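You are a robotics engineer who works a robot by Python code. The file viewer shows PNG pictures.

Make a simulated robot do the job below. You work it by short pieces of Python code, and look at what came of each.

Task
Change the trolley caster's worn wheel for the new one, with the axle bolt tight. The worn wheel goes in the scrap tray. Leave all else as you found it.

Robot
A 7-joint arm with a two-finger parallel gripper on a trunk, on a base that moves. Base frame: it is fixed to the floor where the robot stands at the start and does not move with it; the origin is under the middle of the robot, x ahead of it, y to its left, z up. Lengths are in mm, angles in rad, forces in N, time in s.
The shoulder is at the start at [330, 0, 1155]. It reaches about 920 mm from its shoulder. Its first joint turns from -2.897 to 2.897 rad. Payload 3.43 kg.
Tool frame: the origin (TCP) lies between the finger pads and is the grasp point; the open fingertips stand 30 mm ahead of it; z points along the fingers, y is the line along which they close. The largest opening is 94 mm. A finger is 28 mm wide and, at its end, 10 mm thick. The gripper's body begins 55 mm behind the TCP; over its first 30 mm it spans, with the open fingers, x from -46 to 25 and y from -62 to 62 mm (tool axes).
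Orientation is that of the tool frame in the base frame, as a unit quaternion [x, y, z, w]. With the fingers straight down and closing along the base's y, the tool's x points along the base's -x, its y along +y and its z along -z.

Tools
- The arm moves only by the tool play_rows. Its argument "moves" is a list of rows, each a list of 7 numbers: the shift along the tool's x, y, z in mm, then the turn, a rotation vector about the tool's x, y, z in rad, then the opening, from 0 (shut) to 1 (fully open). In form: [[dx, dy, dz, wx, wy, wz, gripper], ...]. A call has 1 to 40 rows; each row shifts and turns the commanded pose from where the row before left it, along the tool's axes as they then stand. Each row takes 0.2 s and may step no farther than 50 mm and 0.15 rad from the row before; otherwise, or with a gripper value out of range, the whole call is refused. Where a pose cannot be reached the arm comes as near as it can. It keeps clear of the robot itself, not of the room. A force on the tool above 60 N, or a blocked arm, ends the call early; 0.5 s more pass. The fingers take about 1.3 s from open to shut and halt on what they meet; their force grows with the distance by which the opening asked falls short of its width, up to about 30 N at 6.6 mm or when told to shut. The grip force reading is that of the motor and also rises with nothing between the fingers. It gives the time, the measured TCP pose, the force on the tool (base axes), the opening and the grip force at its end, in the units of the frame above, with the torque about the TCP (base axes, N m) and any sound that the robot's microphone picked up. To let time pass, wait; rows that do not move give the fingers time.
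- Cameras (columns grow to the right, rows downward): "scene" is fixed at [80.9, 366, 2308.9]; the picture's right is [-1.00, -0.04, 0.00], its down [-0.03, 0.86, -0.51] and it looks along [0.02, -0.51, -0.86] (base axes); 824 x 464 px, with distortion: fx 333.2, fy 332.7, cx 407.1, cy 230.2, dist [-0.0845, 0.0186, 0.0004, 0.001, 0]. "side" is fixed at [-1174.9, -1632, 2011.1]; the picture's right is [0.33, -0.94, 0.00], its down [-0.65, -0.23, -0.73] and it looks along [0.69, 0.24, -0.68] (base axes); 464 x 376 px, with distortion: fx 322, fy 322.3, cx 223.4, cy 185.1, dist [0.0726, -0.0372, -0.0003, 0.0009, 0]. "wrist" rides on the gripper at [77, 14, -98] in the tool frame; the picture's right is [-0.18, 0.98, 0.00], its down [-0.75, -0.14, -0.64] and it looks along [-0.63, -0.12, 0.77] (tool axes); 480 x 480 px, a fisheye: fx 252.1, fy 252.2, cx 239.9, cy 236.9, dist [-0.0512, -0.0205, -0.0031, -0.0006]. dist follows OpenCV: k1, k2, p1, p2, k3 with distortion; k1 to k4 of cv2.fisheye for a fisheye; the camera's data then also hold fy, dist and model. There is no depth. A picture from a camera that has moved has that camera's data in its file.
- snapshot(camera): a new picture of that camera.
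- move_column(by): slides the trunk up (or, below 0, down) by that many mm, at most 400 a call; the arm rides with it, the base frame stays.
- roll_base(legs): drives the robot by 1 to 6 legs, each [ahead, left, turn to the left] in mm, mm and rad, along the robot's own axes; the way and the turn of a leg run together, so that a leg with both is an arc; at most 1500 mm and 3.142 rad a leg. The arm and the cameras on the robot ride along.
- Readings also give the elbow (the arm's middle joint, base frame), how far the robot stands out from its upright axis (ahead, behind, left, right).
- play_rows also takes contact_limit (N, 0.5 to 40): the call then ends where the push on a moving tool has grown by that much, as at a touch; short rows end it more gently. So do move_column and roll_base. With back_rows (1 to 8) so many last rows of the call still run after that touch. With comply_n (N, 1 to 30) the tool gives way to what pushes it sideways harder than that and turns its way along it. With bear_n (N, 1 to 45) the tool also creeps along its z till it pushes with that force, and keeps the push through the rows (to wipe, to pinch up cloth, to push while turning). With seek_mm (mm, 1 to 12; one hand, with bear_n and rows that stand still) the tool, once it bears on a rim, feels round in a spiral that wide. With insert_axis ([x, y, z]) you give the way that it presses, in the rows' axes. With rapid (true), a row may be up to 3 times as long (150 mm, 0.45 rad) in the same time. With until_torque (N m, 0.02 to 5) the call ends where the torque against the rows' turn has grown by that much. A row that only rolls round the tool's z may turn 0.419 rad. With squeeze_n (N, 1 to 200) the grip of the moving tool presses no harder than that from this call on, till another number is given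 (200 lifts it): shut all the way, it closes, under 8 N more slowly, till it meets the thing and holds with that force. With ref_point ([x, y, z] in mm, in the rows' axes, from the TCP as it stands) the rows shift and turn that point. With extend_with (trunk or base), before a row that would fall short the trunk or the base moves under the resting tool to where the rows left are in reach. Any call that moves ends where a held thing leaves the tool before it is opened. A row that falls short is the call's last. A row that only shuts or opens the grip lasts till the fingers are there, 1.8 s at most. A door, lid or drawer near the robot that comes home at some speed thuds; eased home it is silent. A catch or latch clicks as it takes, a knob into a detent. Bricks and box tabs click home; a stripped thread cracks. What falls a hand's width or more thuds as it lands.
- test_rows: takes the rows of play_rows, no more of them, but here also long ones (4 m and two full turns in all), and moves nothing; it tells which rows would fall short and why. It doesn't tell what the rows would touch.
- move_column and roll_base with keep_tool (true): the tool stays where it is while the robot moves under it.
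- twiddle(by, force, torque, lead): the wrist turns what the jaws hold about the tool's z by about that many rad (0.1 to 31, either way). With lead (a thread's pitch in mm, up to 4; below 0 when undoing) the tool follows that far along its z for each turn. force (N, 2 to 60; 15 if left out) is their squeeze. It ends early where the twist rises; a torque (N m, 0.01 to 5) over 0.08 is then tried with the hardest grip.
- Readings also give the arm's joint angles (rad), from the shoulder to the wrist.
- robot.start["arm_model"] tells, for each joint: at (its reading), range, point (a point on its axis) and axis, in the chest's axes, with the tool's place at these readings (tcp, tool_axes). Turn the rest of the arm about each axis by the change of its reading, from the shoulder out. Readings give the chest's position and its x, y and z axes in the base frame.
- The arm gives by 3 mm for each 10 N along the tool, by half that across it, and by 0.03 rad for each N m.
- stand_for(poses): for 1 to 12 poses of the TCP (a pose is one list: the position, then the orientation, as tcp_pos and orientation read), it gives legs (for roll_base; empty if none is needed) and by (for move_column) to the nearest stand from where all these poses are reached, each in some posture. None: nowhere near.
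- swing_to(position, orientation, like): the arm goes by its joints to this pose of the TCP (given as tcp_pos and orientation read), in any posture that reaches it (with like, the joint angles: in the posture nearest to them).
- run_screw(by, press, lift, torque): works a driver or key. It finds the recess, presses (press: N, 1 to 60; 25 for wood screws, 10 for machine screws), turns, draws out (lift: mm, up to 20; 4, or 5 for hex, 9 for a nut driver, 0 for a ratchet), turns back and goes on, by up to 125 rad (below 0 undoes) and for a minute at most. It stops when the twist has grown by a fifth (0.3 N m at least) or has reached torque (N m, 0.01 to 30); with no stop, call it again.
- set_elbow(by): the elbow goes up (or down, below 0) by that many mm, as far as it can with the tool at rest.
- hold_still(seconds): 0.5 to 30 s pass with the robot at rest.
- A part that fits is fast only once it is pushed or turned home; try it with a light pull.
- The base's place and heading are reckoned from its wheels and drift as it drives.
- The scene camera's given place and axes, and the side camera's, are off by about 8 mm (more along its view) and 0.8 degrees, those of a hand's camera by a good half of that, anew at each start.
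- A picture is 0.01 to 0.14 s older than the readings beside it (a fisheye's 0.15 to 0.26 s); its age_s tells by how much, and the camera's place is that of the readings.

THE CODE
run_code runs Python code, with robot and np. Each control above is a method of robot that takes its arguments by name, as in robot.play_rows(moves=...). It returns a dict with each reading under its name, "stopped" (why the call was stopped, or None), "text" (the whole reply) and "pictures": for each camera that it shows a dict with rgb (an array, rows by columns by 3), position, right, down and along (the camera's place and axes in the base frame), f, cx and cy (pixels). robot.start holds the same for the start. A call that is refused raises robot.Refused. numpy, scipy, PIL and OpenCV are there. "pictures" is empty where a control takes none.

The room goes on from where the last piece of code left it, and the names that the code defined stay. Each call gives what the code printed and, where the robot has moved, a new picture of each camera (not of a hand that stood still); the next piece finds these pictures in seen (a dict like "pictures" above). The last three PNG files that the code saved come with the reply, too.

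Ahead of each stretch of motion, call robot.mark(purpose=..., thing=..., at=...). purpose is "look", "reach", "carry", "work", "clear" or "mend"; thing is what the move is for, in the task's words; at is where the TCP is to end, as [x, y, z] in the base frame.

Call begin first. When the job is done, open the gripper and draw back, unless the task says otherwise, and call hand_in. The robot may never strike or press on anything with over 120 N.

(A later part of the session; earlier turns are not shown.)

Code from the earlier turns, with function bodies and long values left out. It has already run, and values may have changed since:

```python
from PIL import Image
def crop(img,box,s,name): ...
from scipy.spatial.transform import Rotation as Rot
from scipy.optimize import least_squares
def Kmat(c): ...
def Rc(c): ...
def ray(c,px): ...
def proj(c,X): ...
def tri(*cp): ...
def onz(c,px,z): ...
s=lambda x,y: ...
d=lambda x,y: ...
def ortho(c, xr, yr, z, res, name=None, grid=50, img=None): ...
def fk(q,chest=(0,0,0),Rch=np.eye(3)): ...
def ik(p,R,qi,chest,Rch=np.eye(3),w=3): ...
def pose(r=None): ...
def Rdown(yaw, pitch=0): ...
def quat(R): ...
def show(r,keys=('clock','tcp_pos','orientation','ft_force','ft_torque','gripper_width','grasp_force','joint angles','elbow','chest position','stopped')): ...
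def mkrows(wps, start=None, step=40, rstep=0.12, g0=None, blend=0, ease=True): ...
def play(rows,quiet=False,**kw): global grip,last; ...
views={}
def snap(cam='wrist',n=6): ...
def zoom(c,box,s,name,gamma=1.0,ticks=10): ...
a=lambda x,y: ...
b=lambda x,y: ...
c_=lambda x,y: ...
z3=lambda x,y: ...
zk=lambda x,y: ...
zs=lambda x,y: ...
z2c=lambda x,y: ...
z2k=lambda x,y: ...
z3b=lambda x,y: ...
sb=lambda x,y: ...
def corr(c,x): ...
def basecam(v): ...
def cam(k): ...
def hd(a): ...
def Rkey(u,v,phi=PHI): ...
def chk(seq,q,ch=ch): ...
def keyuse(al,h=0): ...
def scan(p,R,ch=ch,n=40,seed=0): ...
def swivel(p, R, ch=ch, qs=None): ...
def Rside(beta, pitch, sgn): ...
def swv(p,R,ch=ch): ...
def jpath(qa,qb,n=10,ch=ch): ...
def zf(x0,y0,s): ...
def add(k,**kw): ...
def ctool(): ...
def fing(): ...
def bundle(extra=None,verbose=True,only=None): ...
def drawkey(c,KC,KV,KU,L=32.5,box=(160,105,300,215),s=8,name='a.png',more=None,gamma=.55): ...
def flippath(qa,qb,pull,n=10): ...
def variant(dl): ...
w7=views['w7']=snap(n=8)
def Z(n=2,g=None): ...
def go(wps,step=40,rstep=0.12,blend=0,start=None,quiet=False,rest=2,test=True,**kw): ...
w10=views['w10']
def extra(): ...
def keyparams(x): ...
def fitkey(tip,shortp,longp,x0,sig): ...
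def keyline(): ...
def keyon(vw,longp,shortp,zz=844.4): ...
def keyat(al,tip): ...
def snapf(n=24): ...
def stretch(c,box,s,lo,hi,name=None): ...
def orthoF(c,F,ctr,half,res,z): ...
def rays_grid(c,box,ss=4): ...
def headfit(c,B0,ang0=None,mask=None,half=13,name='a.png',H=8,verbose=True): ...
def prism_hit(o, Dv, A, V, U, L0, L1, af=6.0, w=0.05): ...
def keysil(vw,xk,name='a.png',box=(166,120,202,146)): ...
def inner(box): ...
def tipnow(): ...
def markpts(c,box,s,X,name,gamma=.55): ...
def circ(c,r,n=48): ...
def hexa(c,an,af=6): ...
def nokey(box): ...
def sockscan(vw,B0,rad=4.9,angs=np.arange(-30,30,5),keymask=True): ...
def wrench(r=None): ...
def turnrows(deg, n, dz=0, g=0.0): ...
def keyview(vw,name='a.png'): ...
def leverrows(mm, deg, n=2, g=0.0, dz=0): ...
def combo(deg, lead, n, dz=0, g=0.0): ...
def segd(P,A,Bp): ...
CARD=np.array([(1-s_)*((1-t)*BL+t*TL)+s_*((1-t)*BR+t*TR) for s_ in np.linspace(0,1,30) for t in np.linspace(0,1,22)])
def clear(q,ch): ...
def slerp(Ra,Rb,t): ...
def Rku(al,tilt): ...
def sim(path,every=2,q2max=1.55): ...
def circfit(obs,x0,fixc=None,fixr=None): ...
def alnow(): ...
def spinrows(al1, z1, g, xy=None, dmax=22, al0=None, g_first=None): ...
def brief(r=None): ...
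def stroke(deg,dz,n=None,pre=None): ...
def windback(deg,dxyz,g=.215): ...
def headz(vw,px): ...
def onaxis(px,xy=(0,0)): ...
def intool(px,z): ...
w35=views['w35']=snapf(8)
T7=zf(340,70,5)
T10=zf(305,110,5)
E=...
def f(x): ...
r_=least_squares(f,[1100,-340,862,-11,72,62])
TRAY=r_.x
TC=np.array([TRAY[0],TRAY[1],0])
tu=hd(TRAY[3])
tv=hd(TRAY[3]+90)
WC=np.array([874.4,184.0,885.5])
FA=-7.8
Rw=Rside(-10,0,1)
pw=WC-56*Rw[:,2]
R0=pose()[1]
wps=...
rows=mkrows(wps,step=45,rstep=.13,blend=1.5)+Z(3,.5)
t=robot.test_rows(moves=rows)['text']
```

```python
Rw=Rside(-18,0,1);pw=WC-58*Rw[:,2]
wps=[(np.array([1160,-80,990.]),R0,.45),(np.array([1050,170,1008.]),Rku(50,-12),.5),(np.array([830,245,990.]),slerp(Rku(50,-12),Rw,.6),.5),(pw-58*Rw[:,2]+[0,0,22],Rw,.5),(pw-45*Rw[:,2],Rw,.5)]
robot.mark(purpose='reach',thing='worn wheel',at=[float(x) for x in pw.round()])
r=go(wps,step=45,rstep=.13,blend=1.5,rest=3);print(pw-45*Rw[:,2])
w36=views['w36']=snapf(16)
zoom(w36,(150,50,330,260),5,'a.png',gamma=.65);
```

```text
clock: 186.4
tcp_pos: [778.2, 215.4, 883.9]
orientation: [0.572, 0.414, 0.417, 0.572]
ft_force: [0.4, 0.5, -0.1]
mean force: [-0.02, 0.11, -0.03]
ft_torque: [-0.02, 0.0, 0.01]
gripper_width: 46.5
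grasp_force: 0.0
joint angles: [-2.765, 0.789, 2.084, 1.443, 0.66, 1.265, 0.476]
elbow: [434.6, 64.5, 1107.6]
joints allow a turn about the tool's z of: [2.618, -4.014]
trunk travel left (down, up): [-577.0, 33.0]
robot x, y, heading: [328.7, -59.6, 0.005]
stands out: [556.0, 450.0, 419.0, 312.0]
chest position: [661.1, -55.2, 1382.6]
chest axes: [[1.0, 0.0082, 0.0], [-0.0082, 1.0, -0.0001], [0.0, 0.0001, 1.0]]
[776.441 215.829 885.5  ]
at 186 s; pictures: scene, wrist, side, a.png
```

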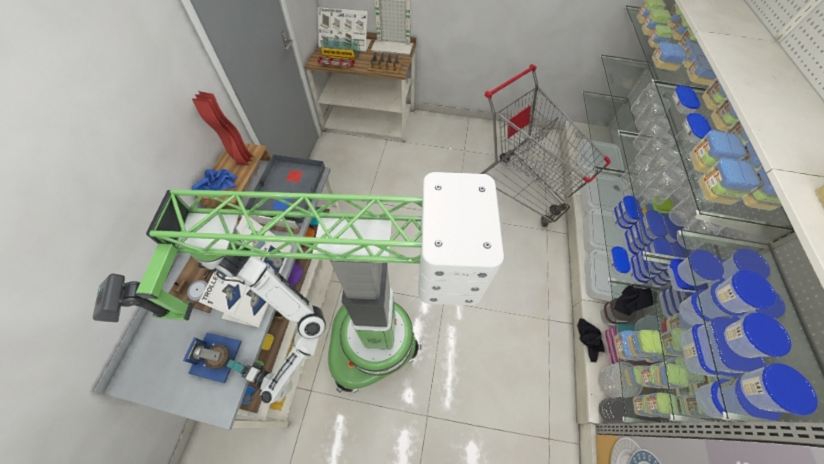

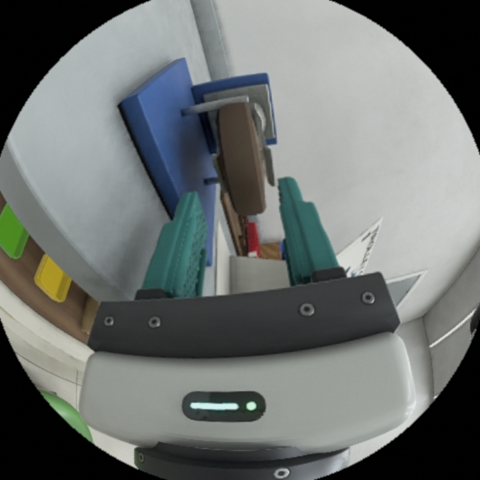

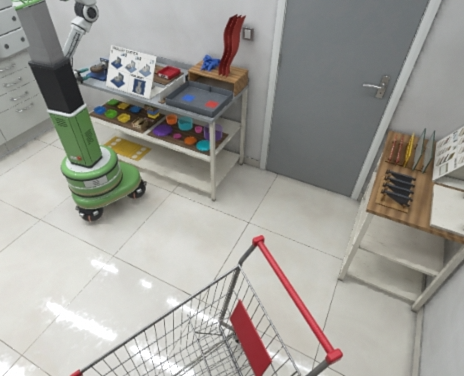

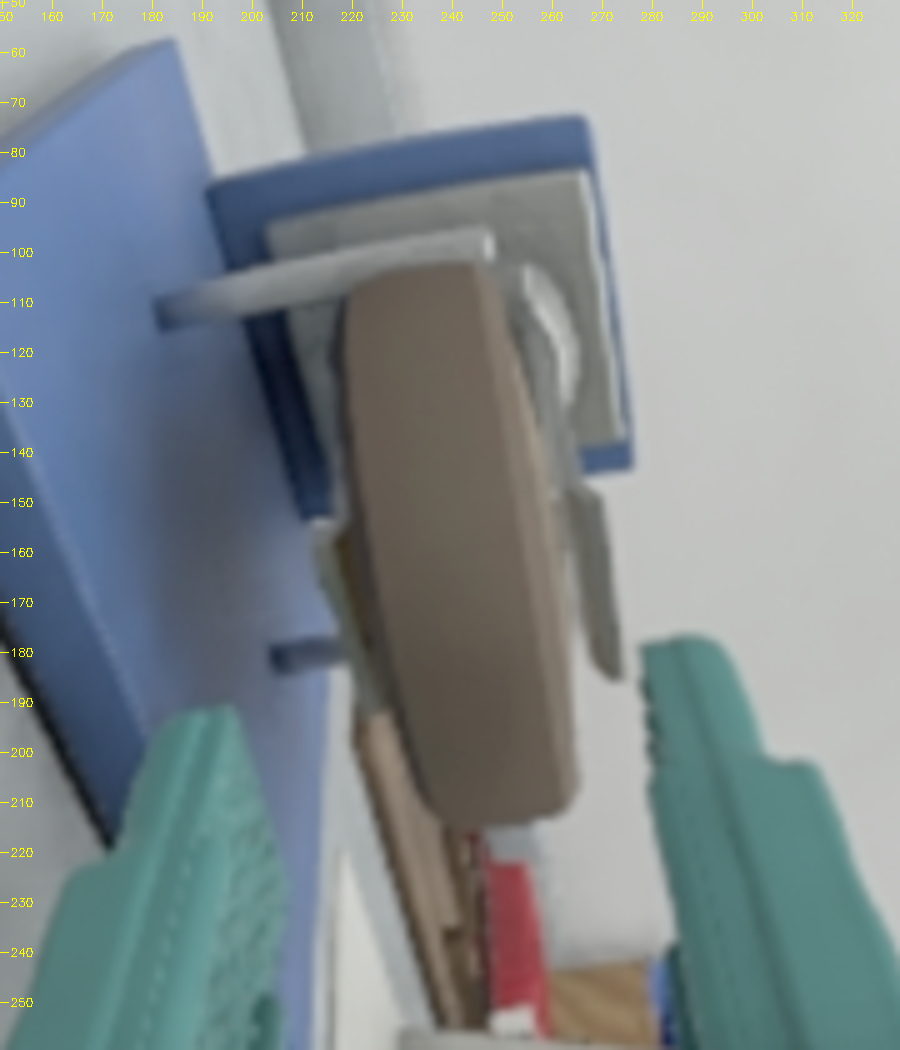

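```python
c=cam('w36');A36=zf(150,50,5)
def oncyl(c,px,ctr,r):
    o,dd=ray(c,px);e=o[:2]-ctr[:2];a_=dd[:2]@dd[:2];b_=e@dd[:2];t=(-b_-np.sqrt(max(b_*b_-a_*(e@e-r*r),0)))/a_;return o+t*dd
fx=hd(FA);fy=hd(FA+90)
def lip(z,d): return np.array([WC*[1,1,0]+[0,0,z]-d*fx+s_*fy for s_ in np.linspace(-18,18,5)])
X=[(circ([WC[0],WC[1],z],r_,120),col) for z,r_,col in[(899.5,47,(255,0,0)),(896.5,50,(0,255,0)),(874.5,50,(0,255,0)),(871.5,47,(255,0,0))]]
X+=[(lip(910,22),(0,255,255)),(lip(903.5,15.5),(0,255,255)),(lip(871.5,15.5),(255,255,0)),(lip(865,22),(255,255,0))]
im1=markpts(c,(200,95,290,225),7,X,None,gamma=.6);im2=zoom(c,(200,95,290,225),7,None,gamma=.6,ticks=5);Image.fromarray(np.hstack([im1,im2])).save('a.png')
for p in [(372,560),(510,480),(535,640),(555,600),(360,600),(345,400),(490,370)]: print(p,oncyl(c,A36(*p),WC,49.5).round(1))
```

```text
(372, 560) [836.4 215.7 876. ]
(510, 480) [841.8 221.2 895.9]
(535, 640) [828.8 203.2 895.7]
(555, 600) [831.1 207.9 899.2]
(360, 600) [833.3 211.6 873.5]
(345, 400) [855.8 229.9 875.5]
(490, 370) [856.5 230.2 895.8]
at 186 s; pictures: a.png
```

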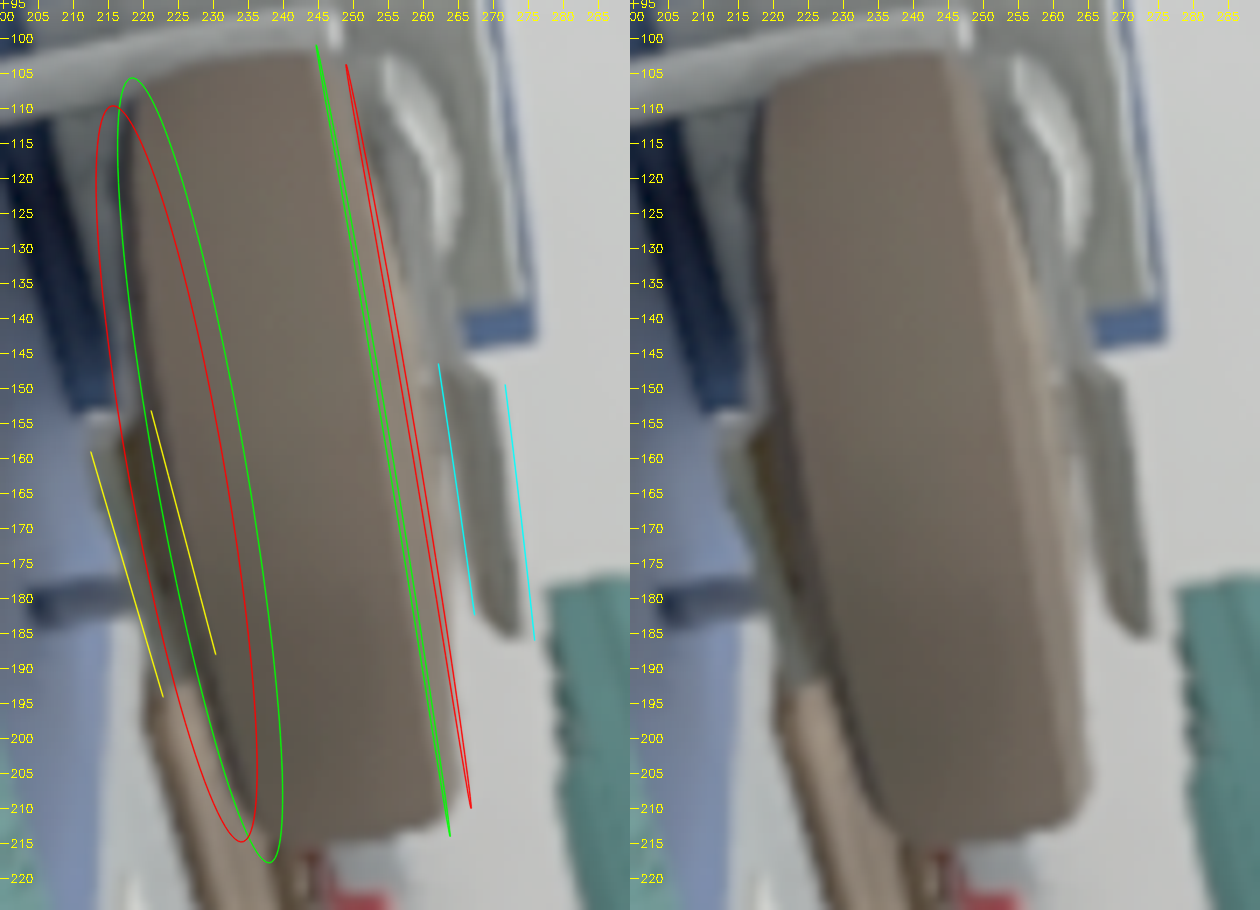

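```python
WC=np.array([874.4,184.0,885.9]);pw=WC-58*Rw[:,2]
r=go([(pw,Rw,.42)],step=12,rest=1,quiet=True);brief();print(pose()[0]-pw,Rot.from_matrix(pose()[1]@Rw.T).as_rotvec())
if np.linalg.norm(r['ft_force'])<4:
    r=play(Z(3,0.0),quiet=True,squeeze_n=200);brief()
w37=views['w37']=snapf(8);zoom(w37,(150,70,330,280),4.5,'a.png',gamma=.65);
```

```text
t 188.1 tcp [818.4, 202.2, 886.3] al 72 F [0.3, -0.3, -0.6] T [0.03, -0.01, 0.01] w 39.1 g 0.1 q [-2.73  0.78  2.13  1.52  0.65  1.14  0.47] elb z 1105.9  []
[-0.839  0.277  0.4  ] [ 0.003  0.001 -0.   ]
t 189.2 tcp [818.4, 202.4, 885.9] al 72 F [-0.03, -0.05, -0.17] T [0.03, 0.03, 0.04] w 28.7 g 30.4 q [-2.73  0.78  2.13  1.52  0.65  1.14  0.47] elb z 1105.9  []
at 189 s; pictures: scene, wrist, side, a.png
```

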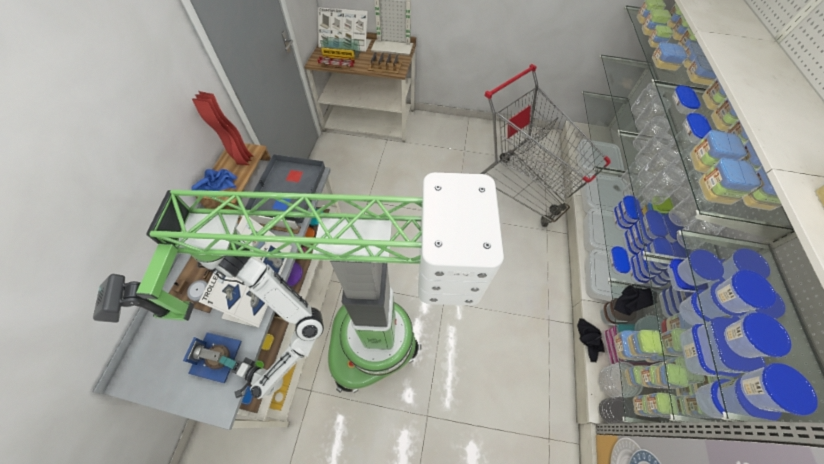

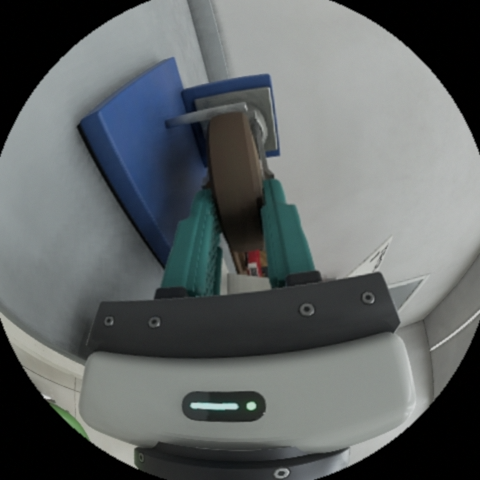

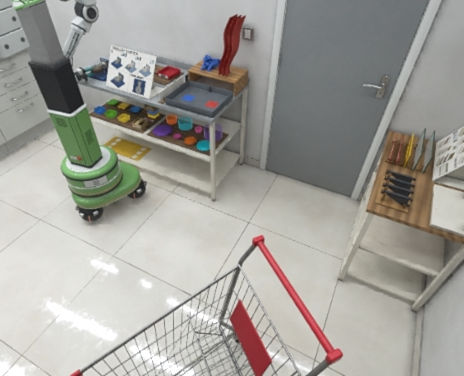

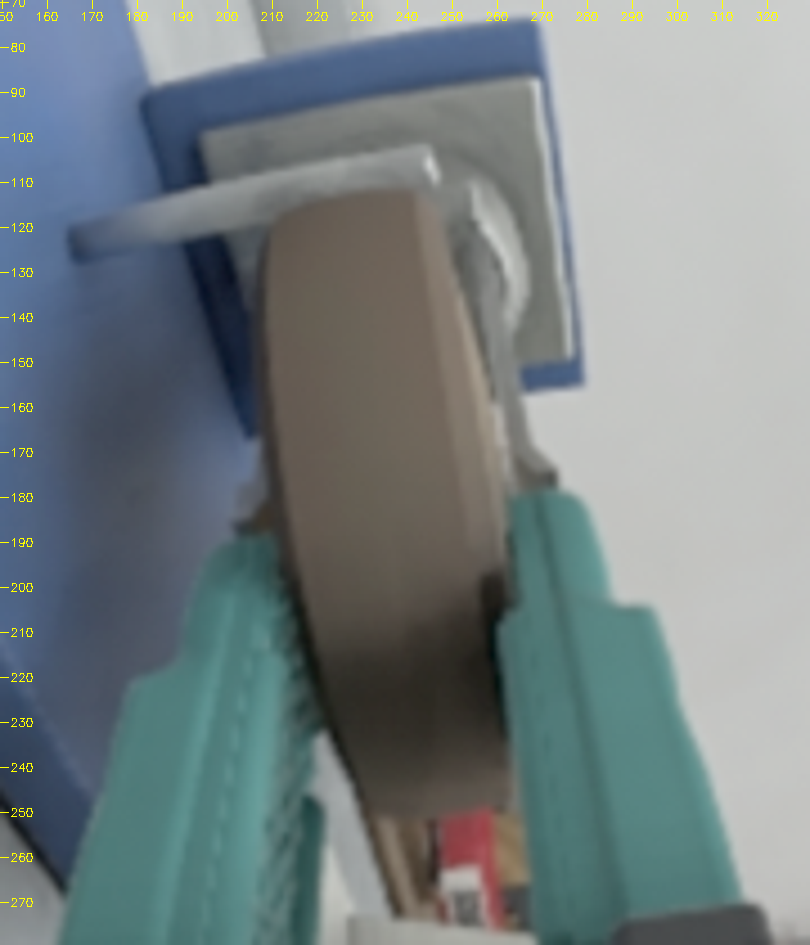

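```python
FORKPOSE=pose();p,R=FORKPOSE;WREF=w37
robot.mark(purpose='carry',thing='worn wheel to the scrap tray',at=[1112,-290,895])
r=go([(p-10*fx+[0,0,.7],R,0.0),(p-82*fx+[0,0,1.5],R,0.0)],step=8,rest=2,contact_limit=8,quiet=True);brief()
w38=views['w38']=snapf(12);zoom(w38,(150,70,330,280),4.5,'a.png',gamma=.65);
```

```text
t 193.2 tcp [737.6, 214.0, 888.0] al 72 F [-0.07, 0.03, -2.02] T [0.0, 0.12, 0.0] w 28.7 g 29.5 q [-2.79  0.86  2.12  1.43  0.59  1.31  0.52] elb z 1127.4  []
at 193 s; pictures: scene, wrist, side, a.png
```

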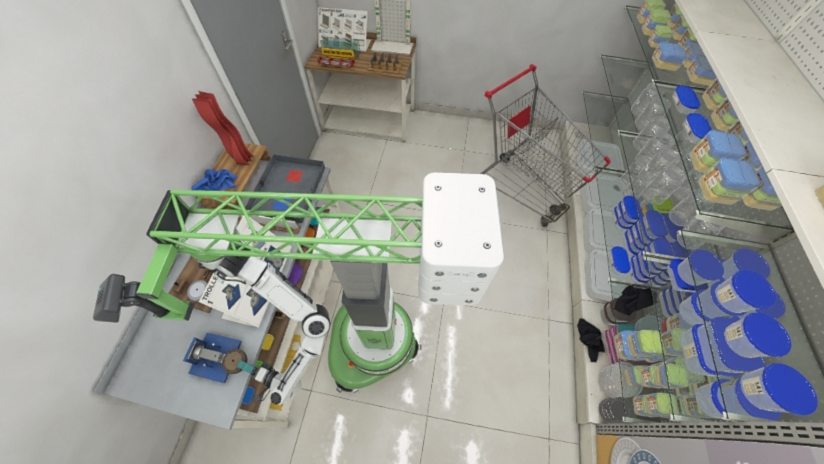

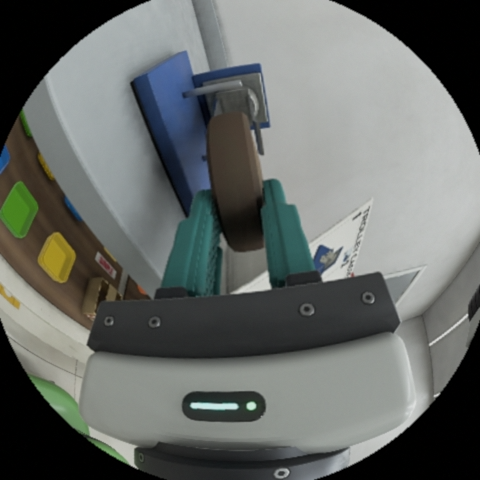

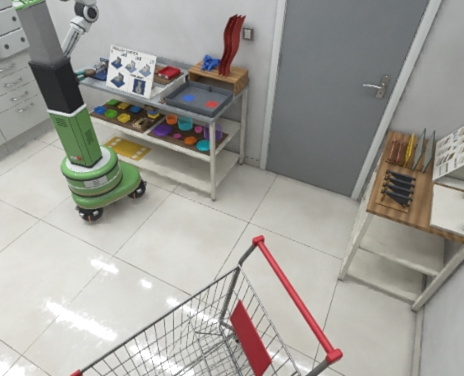

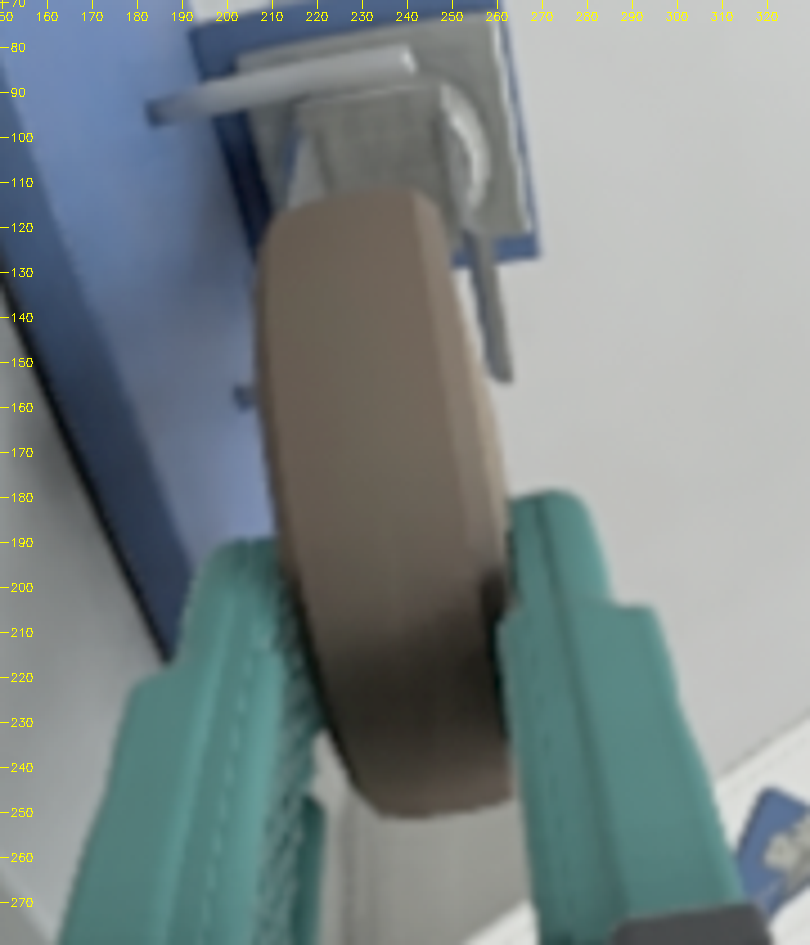

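```python
WZ=58.8
def wheelpts(p,R): return np.array([p+R@[r_*np.cos(t),y,WZ+r_*np.sin(t)] for t in np.linspace(0,6.28,36) for r_,y in((50,-10),(50,10),(47,-13.5),(47,13.5))])
OBST=[('upright',np.array([986,168,0.]),62,929),('fork',np.array([900,181,0.]),55,918),('newwheel',np.array([1070,-101,0.]),52,887),('bolt',np.array([1193,-126,0.]),38,886)]
def obsclear(P_,skip=()):
    out={}
    for n,c_,r_,zt in OBST:
        if n in skip: continue
        out[n]=round(float(np.hypot(np.maximum(np.linalg.norm(P_[:,:2]-c_[:2],axis=1)-r_,0),np.maximum(P_[:,2]-zt,0)).min()))
    out['card']=round(float(np.linalg.norm(P_[:,None]-CARD[None],axis=2).min()));return out
bt=TRAY[3]-90;Rtr=Rside(bt,40,1);wc=np.array([TRAY[0],TRAY[1],831+40.2])+15*hd(bt);ptr=wc-WZ*Rtr[:,2];print(ptr)
p,R=pose()
wps=[(p+[-3,5,70],Rside(-25,3,1)),(np.array([830,270,1005.]),Rside(-50,15,1)),(np.array([1060,190,1010.]),Rside(-88,30,1)),(np.array([1110,-200,1005.]),Rtr),(ptr+[0,0,70],Rtr),(ptr+[0,0,12],Rtr)]
rows=mkrows(wps,step=36,rstep=.11,blend=1.8)+Z(1,0.0);t=robot.test_rows(moves=rows)['text'];print(len(rows),t);q=sim(mkrows.path,3)
for p_,R_ in mkrows.path[::2]: print(p_.round(),obsclear(wheelpts(p_,R_)))
```

```text
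[1108.108 -308.196  908.996]
31 every row is in reach
0 [737. 215. 906.] [-2.79  0.91  2.12  1.49  0.58  1.3   0.49] 0.0 elb [ 408.   71. 1138.] wr [544. 285. 909.] [311, 282, 215, 172, 266, 149]
3 [768. 237. 973.] [-2.58  1.08  2.02  1.66  0.59  1.27  0.34] 0.0 elb [ 408.  142. 1191.] wr [599. 349. 999.] [312, 332, 262, 208, 304, 170]
6 [ 839.  258. 1001.] [-2.25  1.16  1.9   1.61  0.64  1.32  0.25] 0.0 elb [ 479.  228. 1223.] wr [ 712.  411. 1053.] [312, 351, 285, 228, 322, 185]
9 [ 934.  234. 1007.] [-1.9   1.2   1.84  1.55  0.71  1.34  0.21] 0.0 elb [ 583.  280. 1239.] wr [ 859.  409. 1083.] [306, 321, 265, 212, 300, 177]
12 [1029.  194. 1009.] [-1.54  1.24  1.78  1.41  0.77  1.4   0.2 ] 0.0 elb [ 708.  291. 1253.] wr [1006.  373. 1106.] [273, 278, 251, 208, 289, 189]
15 [1070.  110. 1009.] [-1.39  1.26  1.8   1.53  0.83  1.28  0.1 ] 0.0 elb [ 760.  282. 1259.] wr [1072.  283. 1118.] [256, 230, 202, 170, 250, 174]
18 [1084.    4. 1008.] [-1.28  1.27  1.86  1.74  0.93  1.06 -0.08] 0.0 elb [ 797.  270. 1262.] wr [1095.  172. 1125.] [241, 171, 145, 137, 209, 162]
21 [1098. -103. 1006.] [-1.08  1.29  1.9   1.84  1.04  0.87 -0.28] 0.0 elb [ 860.  238. 1268.] wr [1119.   59. 1131.] [214, 131, 139, 152, 219, 183]
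24 [1108. -208. 1000.] [-0.83  1.3   1.92  1.83  1.14  0.72 -0.47] 0.0 elb [ 927.  181. 1270.] wr [1136.  -53. 1131.] [179, 120, 170, 182, 249, 211]
27 [1108. -296.  965.] [-0.61  1.25  1.95  1.73  1.24  0.59 -0.58] 0.0 elb [ 966.  114. 1250.] wr [1138. -141. 1096.] [136, 106, 185, 200, 267, 234]
29 [1108. -308.  921.] [-0.56  1.16  1.96  1.62  1.24  0.59 -0.51] 0.0 elb [ 963.   91. 1220.] wr [1137. -154. 1053.] [102, 80, 190, 211, 278, 253]
[737. 215. 906.] {'upright': 84, 'fork': 4, 'newwheel': 305, 'bolt': 426, 'card': 117}
[752. 228. 957.] {'upright': 74, 'fork': 17, 'newwheel': 305, 'bolt': 424, 'card': 126}
[789. 248. 985.] {'upright': 56, 'fork': 35, 'newwheel': 300, 'bolt': 413, 'card': 139}
[ 839.  258. 1001.] {'upright': 36, 'fork': 42, 'newwheel': 284, 'bolt': 389, 'card': 145}
[ 901.  245. 1007.] {'upright': 29, 'fork': 40, 'newwheel': 246, 'bolt': 343, 'card': 141}
[ 968.  222. 1008.] {'upright': 24, 'fork': 44, 'newwheel': 202, 'bolt': 289, 'card': 147}
[1029.  194. 1009.] {'upright': 21, 'fork': 66, 'newwheel': 165, 'bolt': 238, 'card': 163}
[1064.  143. 1009.] {'upright': 40, 'fork': 100, 'newwheel': 119, 'bolt': 185, 'card': 161}
[1075.   74. 1009.] {'upright': 79, 'fork': 143, 'newwheel': 66, 'bolt': 129, 'card': 153}
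[1084.    4. 1008.] {'upright': 135, 'fork': 196, 'newwheel': 49, 'bolt': 84, 'card': 165}
[1093.  -67. 1007.] {'upright': 199, 'fork': 255, 'newwheel': 46, 'bolt': 66, 'card': 181}
[1102. -138. 1006.] {'upright': 265, 'fork': 317, 'newwheel': 67, 'bolt': 80, 'card': 198}
[1108. -208. 1000.] {'upright': 331, 'fork': 380, 'newwheel': 104, 'bolt': 114, 'card': 214}
[1109. -272.  982.] {'upright': 391, 'fork': 436, 'newwheel': 141, 'bolt': 149, 'card': 232}
[1108. -308.  939.] {'upright': 425, 'fork': 467, 'newwheel': 159, 'bolt': 165, 'card': 258}
at 193 s; pictures: scene, wrist, side
```

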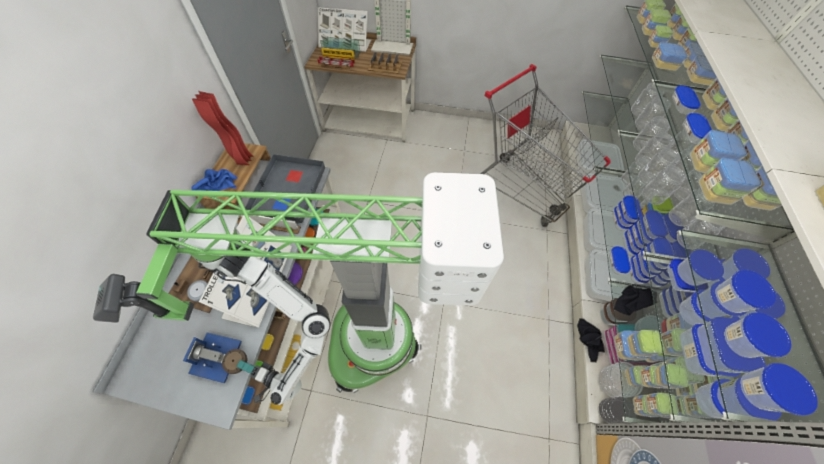

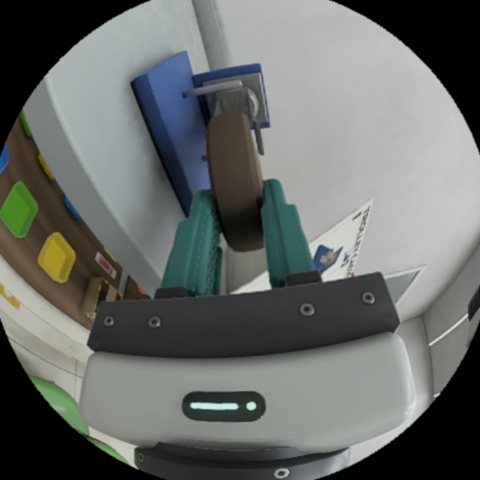

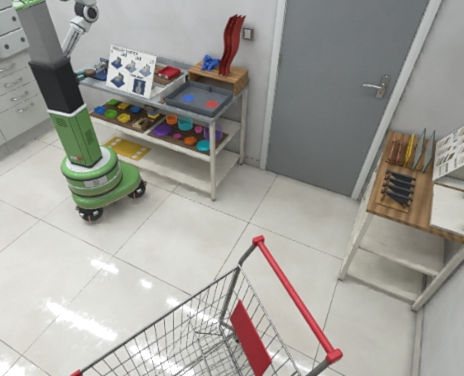

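```python
wps=[(p+[-10,5,75],Rside(-22,2,1)),(np.array([830,270,1015.]),Rside(-50,15,1)),(np.array([1060,190,1020.]),Rside(-88,30,1)),(np.array([1110,-200,1000.]),Rtr),(ptr+[0,0,70],Rtr),(ptr+[0,0,12],Rtr)]
rows=mkrows(wps,step=36,rstep=.11,blend=1.6);t=robot.test_rows(moves=rows)['text'];print(len(rows),t)
print([min(obsclear(wheelpts(p_,R_)).values()) for p_,R_ in mkrows.path])
r=play(rows,quiet=True);brief()
if not r['stopped'] and r['gripper_width']>25:
    r=go([(ptr+[0,0,-5],Rtr,0.0)],step=3,rest=0,contact_limit=2.5,quiet=True);brief();print(ptr)
```

```text
31 every row is in reach
[5, 9, 22, 35, 41, 47, 51, 44, 41, 39, 36, 33, 30, 31, 38, 49, 65, 68, 55, 52, 49, 46, 50, 66, 84, 102, 123, 142, 154, 159, 156]
t 200.0 tcp [1107.5, -310.3, 924.5] al -11 F [-0.3, 0.7, -1.4] T [0.07, 0.0, 0.01] w 28.7 g 30.2 q [-0.56  1.13  1.93  1.63  1.3   0.61 -0.54] elb z 1211.6  []
t 201.9 tcp [1108.5, -307.0, 910.8] al -11 F [1.1, -0.3, -0.6] T [0.0, 0.0, -0.02] w 28.7 g 29.8 q [-0.56  1.1   1.92  1.57  1.27  0.64 -0.48] elb z 1201.9 stopped in row 7: the force on the tool changed by as much as was asked; the commanded pose now lies on the row's line, as far along as the tool got []
[1108.108 -308.196  908.996]
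at 202 s; pictures: scene, wrist, side
```

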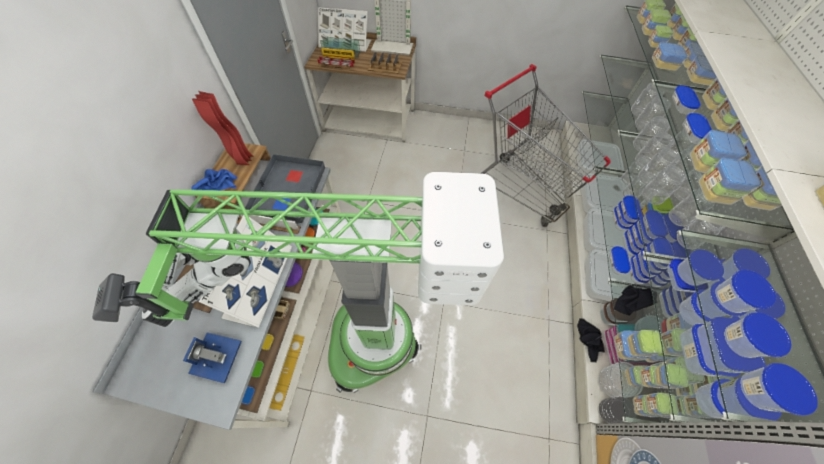

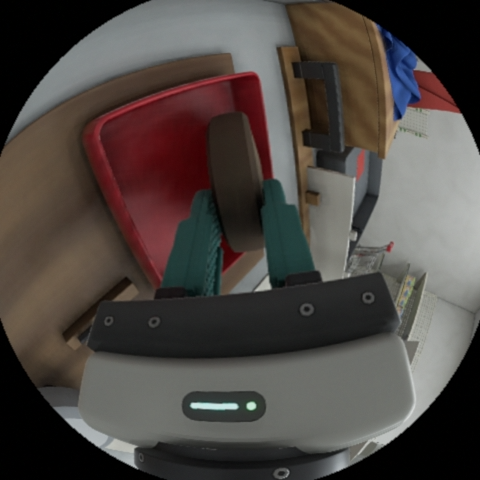

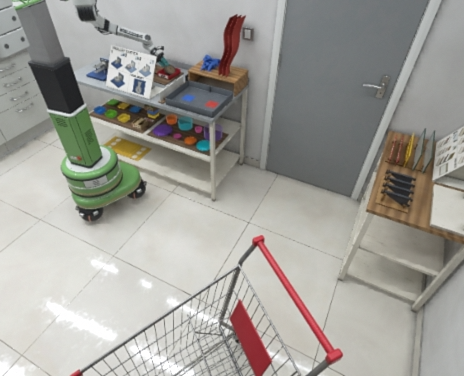

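```python
p,R=pose();h=hd(bt)
robot.mark(purpose='clear',thing='worn wheel',at=[float(x) for x in (p-50*h+[0,0,40]).round()])
r=play([[0,0,0,0,0,0,.4],[0,0,0,0,0,0,.55]],quiet=True);brief()
r=go([(p-24*h+[0,0,0],R,.55),(p-32*h+[0,0,14],R,.55),(p-50*h+[0,0,45],R,.52)],step=8,rest=2,quiet=True,start=(p,R));brief()
w39=views['w39']=snapf(8);zoom(w39,(70,40,310,290),4,'a.png',gamma=.65);
```

```text
t 203.3 tcp [1108.7, -307.2, 911.1] al -11 F [0.0, 0.16, -0.63] T [0.01, 0.01, -0.01] w 51.7 g 0.7 q [-0.56  1.1   1.92  1.57  1.27  0.64 -0.49] elb z 1202.7  []
t 206.2 tcp [1117.9, -259.3, 956.0] al -11 F [-0.16, -0.07, -0.14] T [-0.02, 0.0, 0.03] w 48.7 g 0.0 q [-0.68  1.19  1.91  1.69  1.22  0.7  -0.48] elb z 1232.5  []
at 206 s; pictures: scene, wrist, side, a.png
```

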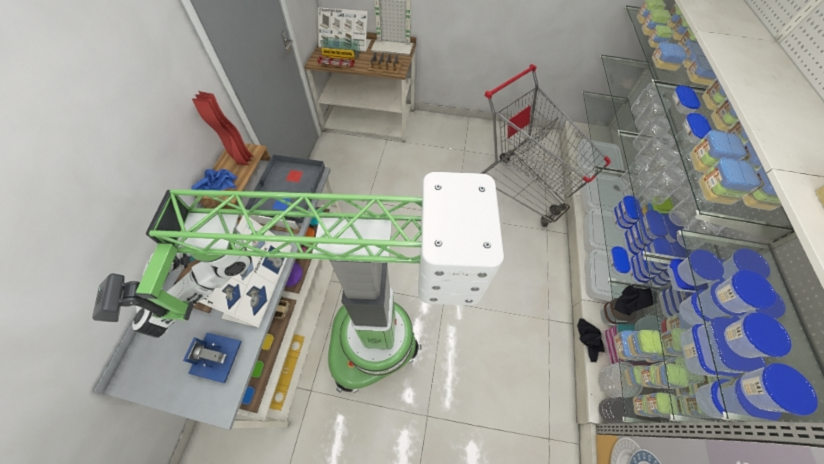

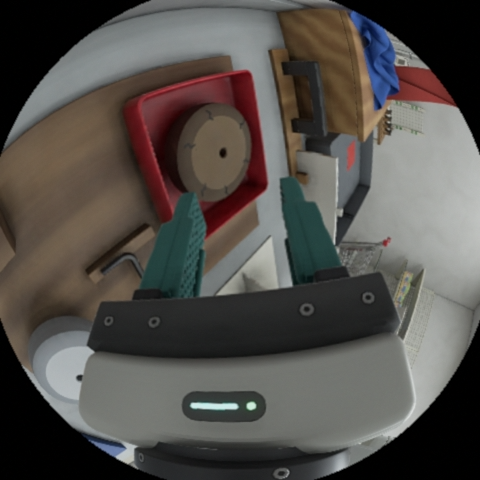

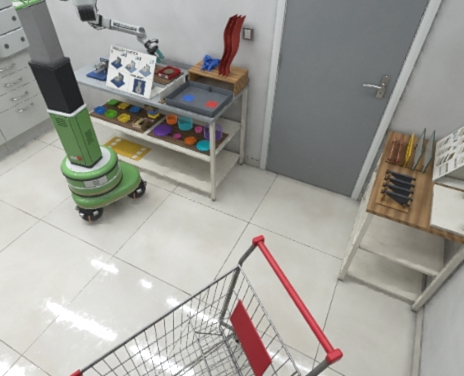

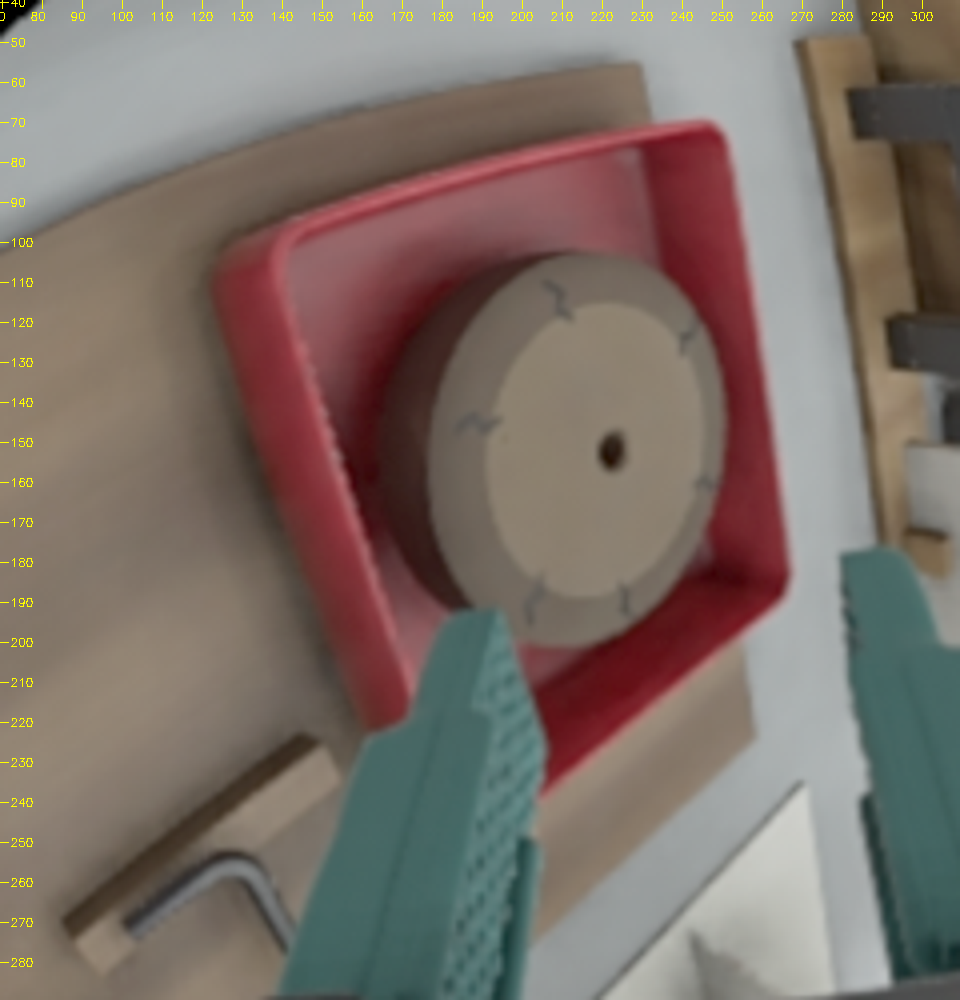

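```python
NC=np.array([1069.8,-101.2,872.0])
p,R=pose()
for be in (-100,-104):
    Rn=Rside(be,8,1);pn=NC+[0,0,1.5]-57*Rn[:,2];print(be,pn)
    wps=[(np.array([1110,-120,975.]),Rside(be,28,1),.54),(pn-62*Rn[:,2]+[0,0,45],Rside(be,12,1),.54),(pn-42*Rn[:,2],Rn,.54)]
    rows=mkrows(wps+[(pn,Rn)],step=40,rstep=.12,blend=1.2);print(len(rows),robot.test_rows(moves=rows)['text']);sim(mkrows.path,2)
    for p_,R_ in mkrows.path:
        P_=np.array([p_+R_@[x,y,z] for x in(-14,14) for y in(-26,-44) for z in(30,15,0,-30)]+[p_+R_@[x,-55,z] for x in(-46,25) for z in(-55,-85)]);print(obsclear(P_)['newwheel'],obsclear(P_)['bolt'],round(P_[:,2].min()),end=' | ')
    print()
```

```text
-100 [1079.602  -45.612  881.433]
11 every row is in reach
0 [1117. -241.  959.] [-0.74  1.17  1.89  1.69  1.18  0.74 -0.42] 0.0 elb [ 933.  146. 1229.] wr [1147.  -83. 1086.] [132, 90, 186, 201, 268, 237]
2 [1113. -166.  969.] [-0.93  1.12  1.83  1.65  1.04  0.92 -0.19] 0.0 elb [ 885.  187. 1212.] wr [1144.    5. 1077.] [149, 91, 170, 186, 252, 221]
4 [1106.  -93.  966.] [-1.06  1.05  1.77  1.52  0.91  1.14  0.03] 0.0 elb [ 847.  205. 1192.] wr [1138.   90. 1051.] [159, 107, 164, 176, 238, 207]
6 [1096.  -23.  945.] [-1.1   0.98  1.68  1.24  0.8   1.42  0.25] 0.0 elb [ 833.  198. 1171.] wr [1130.  171. 1003.] [149, 123, 187, 182, 247, 206]
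8 [1087.   -5.  906.] [-0.98  0.89  1.59  0.9   0.76  1.62  0.43] 0.0 elb [ 853.  161. 1149.] wr [1122.  194.  940.] [106, 99, 212, 199, 268, 219]
10 [1080.  -46.  881.] [-0.92  0.83  1.59  0.87  0.76  1.57  0.46] 0.0 elb [ 855.  140. 1132.] wr [1115.  154.  910.] [82, 72, 205, 203, 266, 228]
63 66 905 | 51 60 910 | 34 51 915 | 30 45 917 | 26 48 913 | 18 62 905 | 15 83 894 | 26 96 877 | 22 96 857 | 0 85 836 | 0 79 834 | 
-104 [1083.455  -46.431  881.433]
11 every row is in reach
0 [1117. -241.  959.] [-0.74  1.17  1.89  1.68  1.17  0.75 -0.41] 0.0 elb [ 934.  145. 1228.] wr [1149.  -83. 1086.] [131, 91, 188, 202, 269, 238]
2 [1113. -167.  969.] [-0.91  1.12  1.81  1.62  1.02  0.97 -0.16] 0.0 elb [ 891.  182. 1212.] wr [1152.    3. 1077.] [145, 93, 177, 191, 256, 223]
4 [1108.  -94.  966.] [-1.01  1.06  1.74  1.46  0.89  1.22  0.07] 0.0 elb [ 861.  196. 1195.] wr [1152.   87. 1052.] [151, 108, 174, 184, 246, 212]
6 [1101.  -24.  945.] [-1.02  0.99  1.65  1.15  0.79  1.5   0.29] 0.0 elb [ 854.  186. 1175.] wr [1149.  167. 1003.] [136, 118, 198, 190, 257, 213]
8 [1094.   -7.  905.] [-0.85  0.91  1.54  0.75  0.77  1.71  0.49] 0.1 elb [ 881.  140. 1155.] wr [1143.  189.  940.] [85, 83, 223, 207, 278, 225]
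10 [1083.  -46.  881.] [-0.81  0.85  1.54  0.75  0.77  1.66  0.51] 0.0 elb [ 879.  121. 1138.] wr [1133.  151.  910.] [61, 57, 216, 210, 275, 233]
63 66 905 | 51 60 910 | 34 51 915 | 30 46 917 | 26 47 913 | 18 59 905 | 16 79 894 | 27 91 877 | 21 92 857 | 0 82 836 | 0 76 834 |
at 206 s; pictures: scene, wrist, side
```

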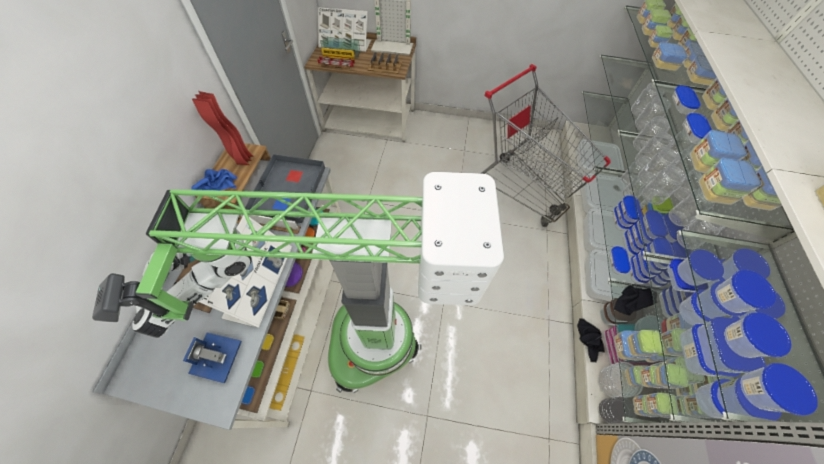

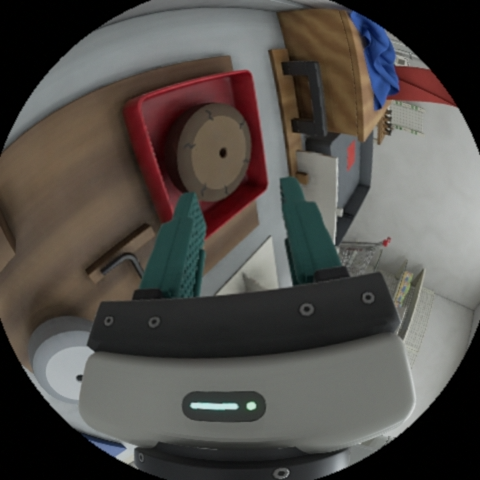

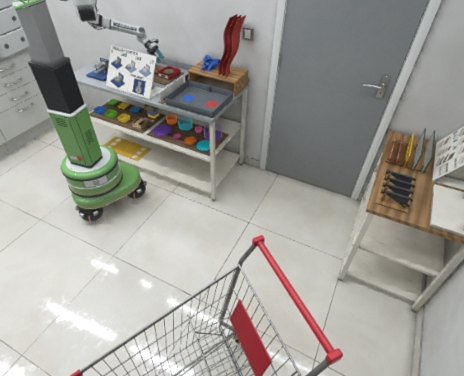

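```python
be=-100.5;Rn=Rside(be,8,1);pn=NC+[0,0,1.5]-57*Rn[:,2]
wps=[(np.array([1110,-120,985.]),Rside(be,28,1),.54),(pn-70*Rn[:,2]+[0,0,55],Rside(be,12,1),.54),(pn-42*Rn[:,2],Rn,.54)]
robot.mark(purpose='reach',thing='new wheel',at=[float(x) for x in pn.round()])
r=go(wps,step=36,rstep=.12,blend=1.2,rest=3,quiet=True);brief();print(pn-42*Rn[:,2],r['elbow'],clear(np.array(r['joint angles']),np.array(r['chest position'])))
w40=views['w40']=snapf(12)
X=[(circ([NC[0],NC[1],z],r_,120),col) for z,r_,col in[(886.6,36,(255,0,0)),(882,50,(0,255,0)),(862,50,(0,255,0))]]
Image.fromarray(np.hstack([markpts(cam('w40'),(170,80,310,260),4.6,X,None,gamma=.7),zoom(w40,(170,80,310,260),4.6,None,gamma=.7)])).save('a.png')
```

```text
t 209.0 tcp [1086.8, -4.0, 884.4] al -11 F [-0.04, 0.16, -0.37] T [0.0, 0.0, -0.01] w 50.6 g 0.1 q [-0.8   0.86  1.49  0.61  0.77  1.74  0.56] elb z 1144.0  []
[1087.666   -4.805  887.278] [883.8, 122.2, 1144.0] [63, 64, 224, 210, 280, 229]
at 209 s; pictures: scene, wrist, side, a.png
```

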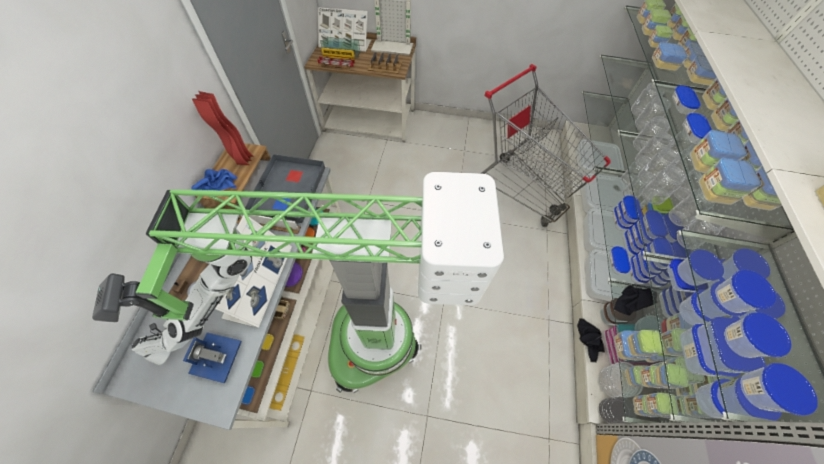

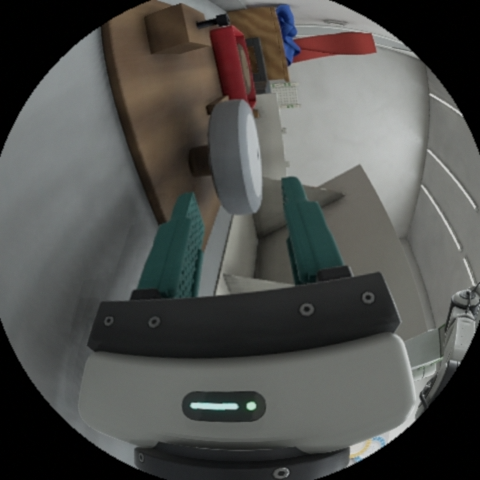

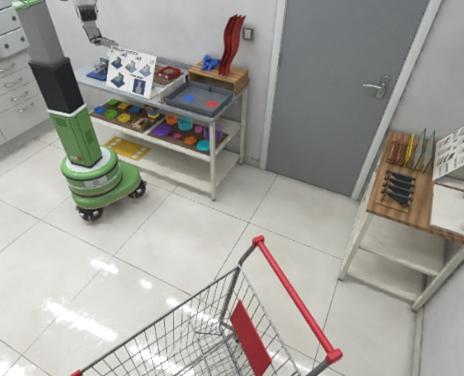

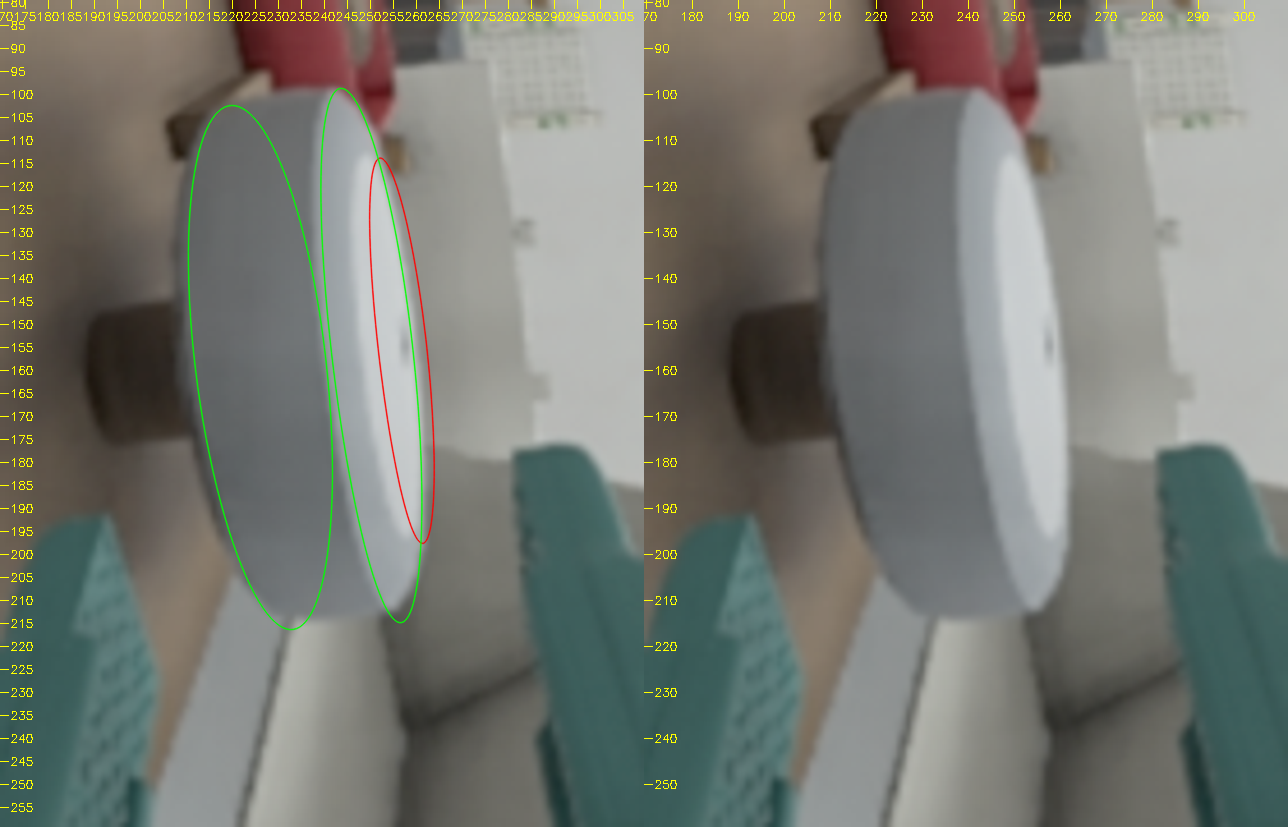

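```python
NC=np.array([1070.0,-101.5,870.8]);pn=NC+[0,0,2.1]-55.5*Rn[:,2]
r=go([(pn+[0,0,-1],Rn,.52)],step=12,rest=1,quiet=True);brief();print(pose()[0]-pn,clear(np.array(r['joint angles']),np.array(r['chest position'])))
if np.linalg.norm(r['ft_force'])<4:
    r=play(Z(3,0.0),quiet=True,squeeze_n=14);brief()
w41=views['w41']=snapf(8)
Image.fromarray(np.hstack([zoom(v_,(170,85,310,275),4.6,None,gamma=.7) for v_ in (w41,w38)])).save('a.png')
```

```text
t 211.0 tcp [1080.9, -47.4, 880.1] al -11 F [0.9, 0.0, -0.3] T [0.02, 0.0, -0.01] w 63.8 g 0.1 q [-0.89  0.83  1.57  0.85  0.77  1.59  0.48] elb z 1134.2  []
[ 0.884  0.06  -0.524] [74, 65, 208, 206, 269, 231]
t 213.3 tcp [1080.9, -47.2, 879.7] al -11 F [-0.26, 0.09, -0.07] T [-0.05, 0.02, -0.01] w 29.1 g 11.9 q [-0.88  0.83  1.57  0.84  0.76  1.6   0.48] elb z 1132.2  []
at 213 s; pictures: scene, wrist, side, a.png
```

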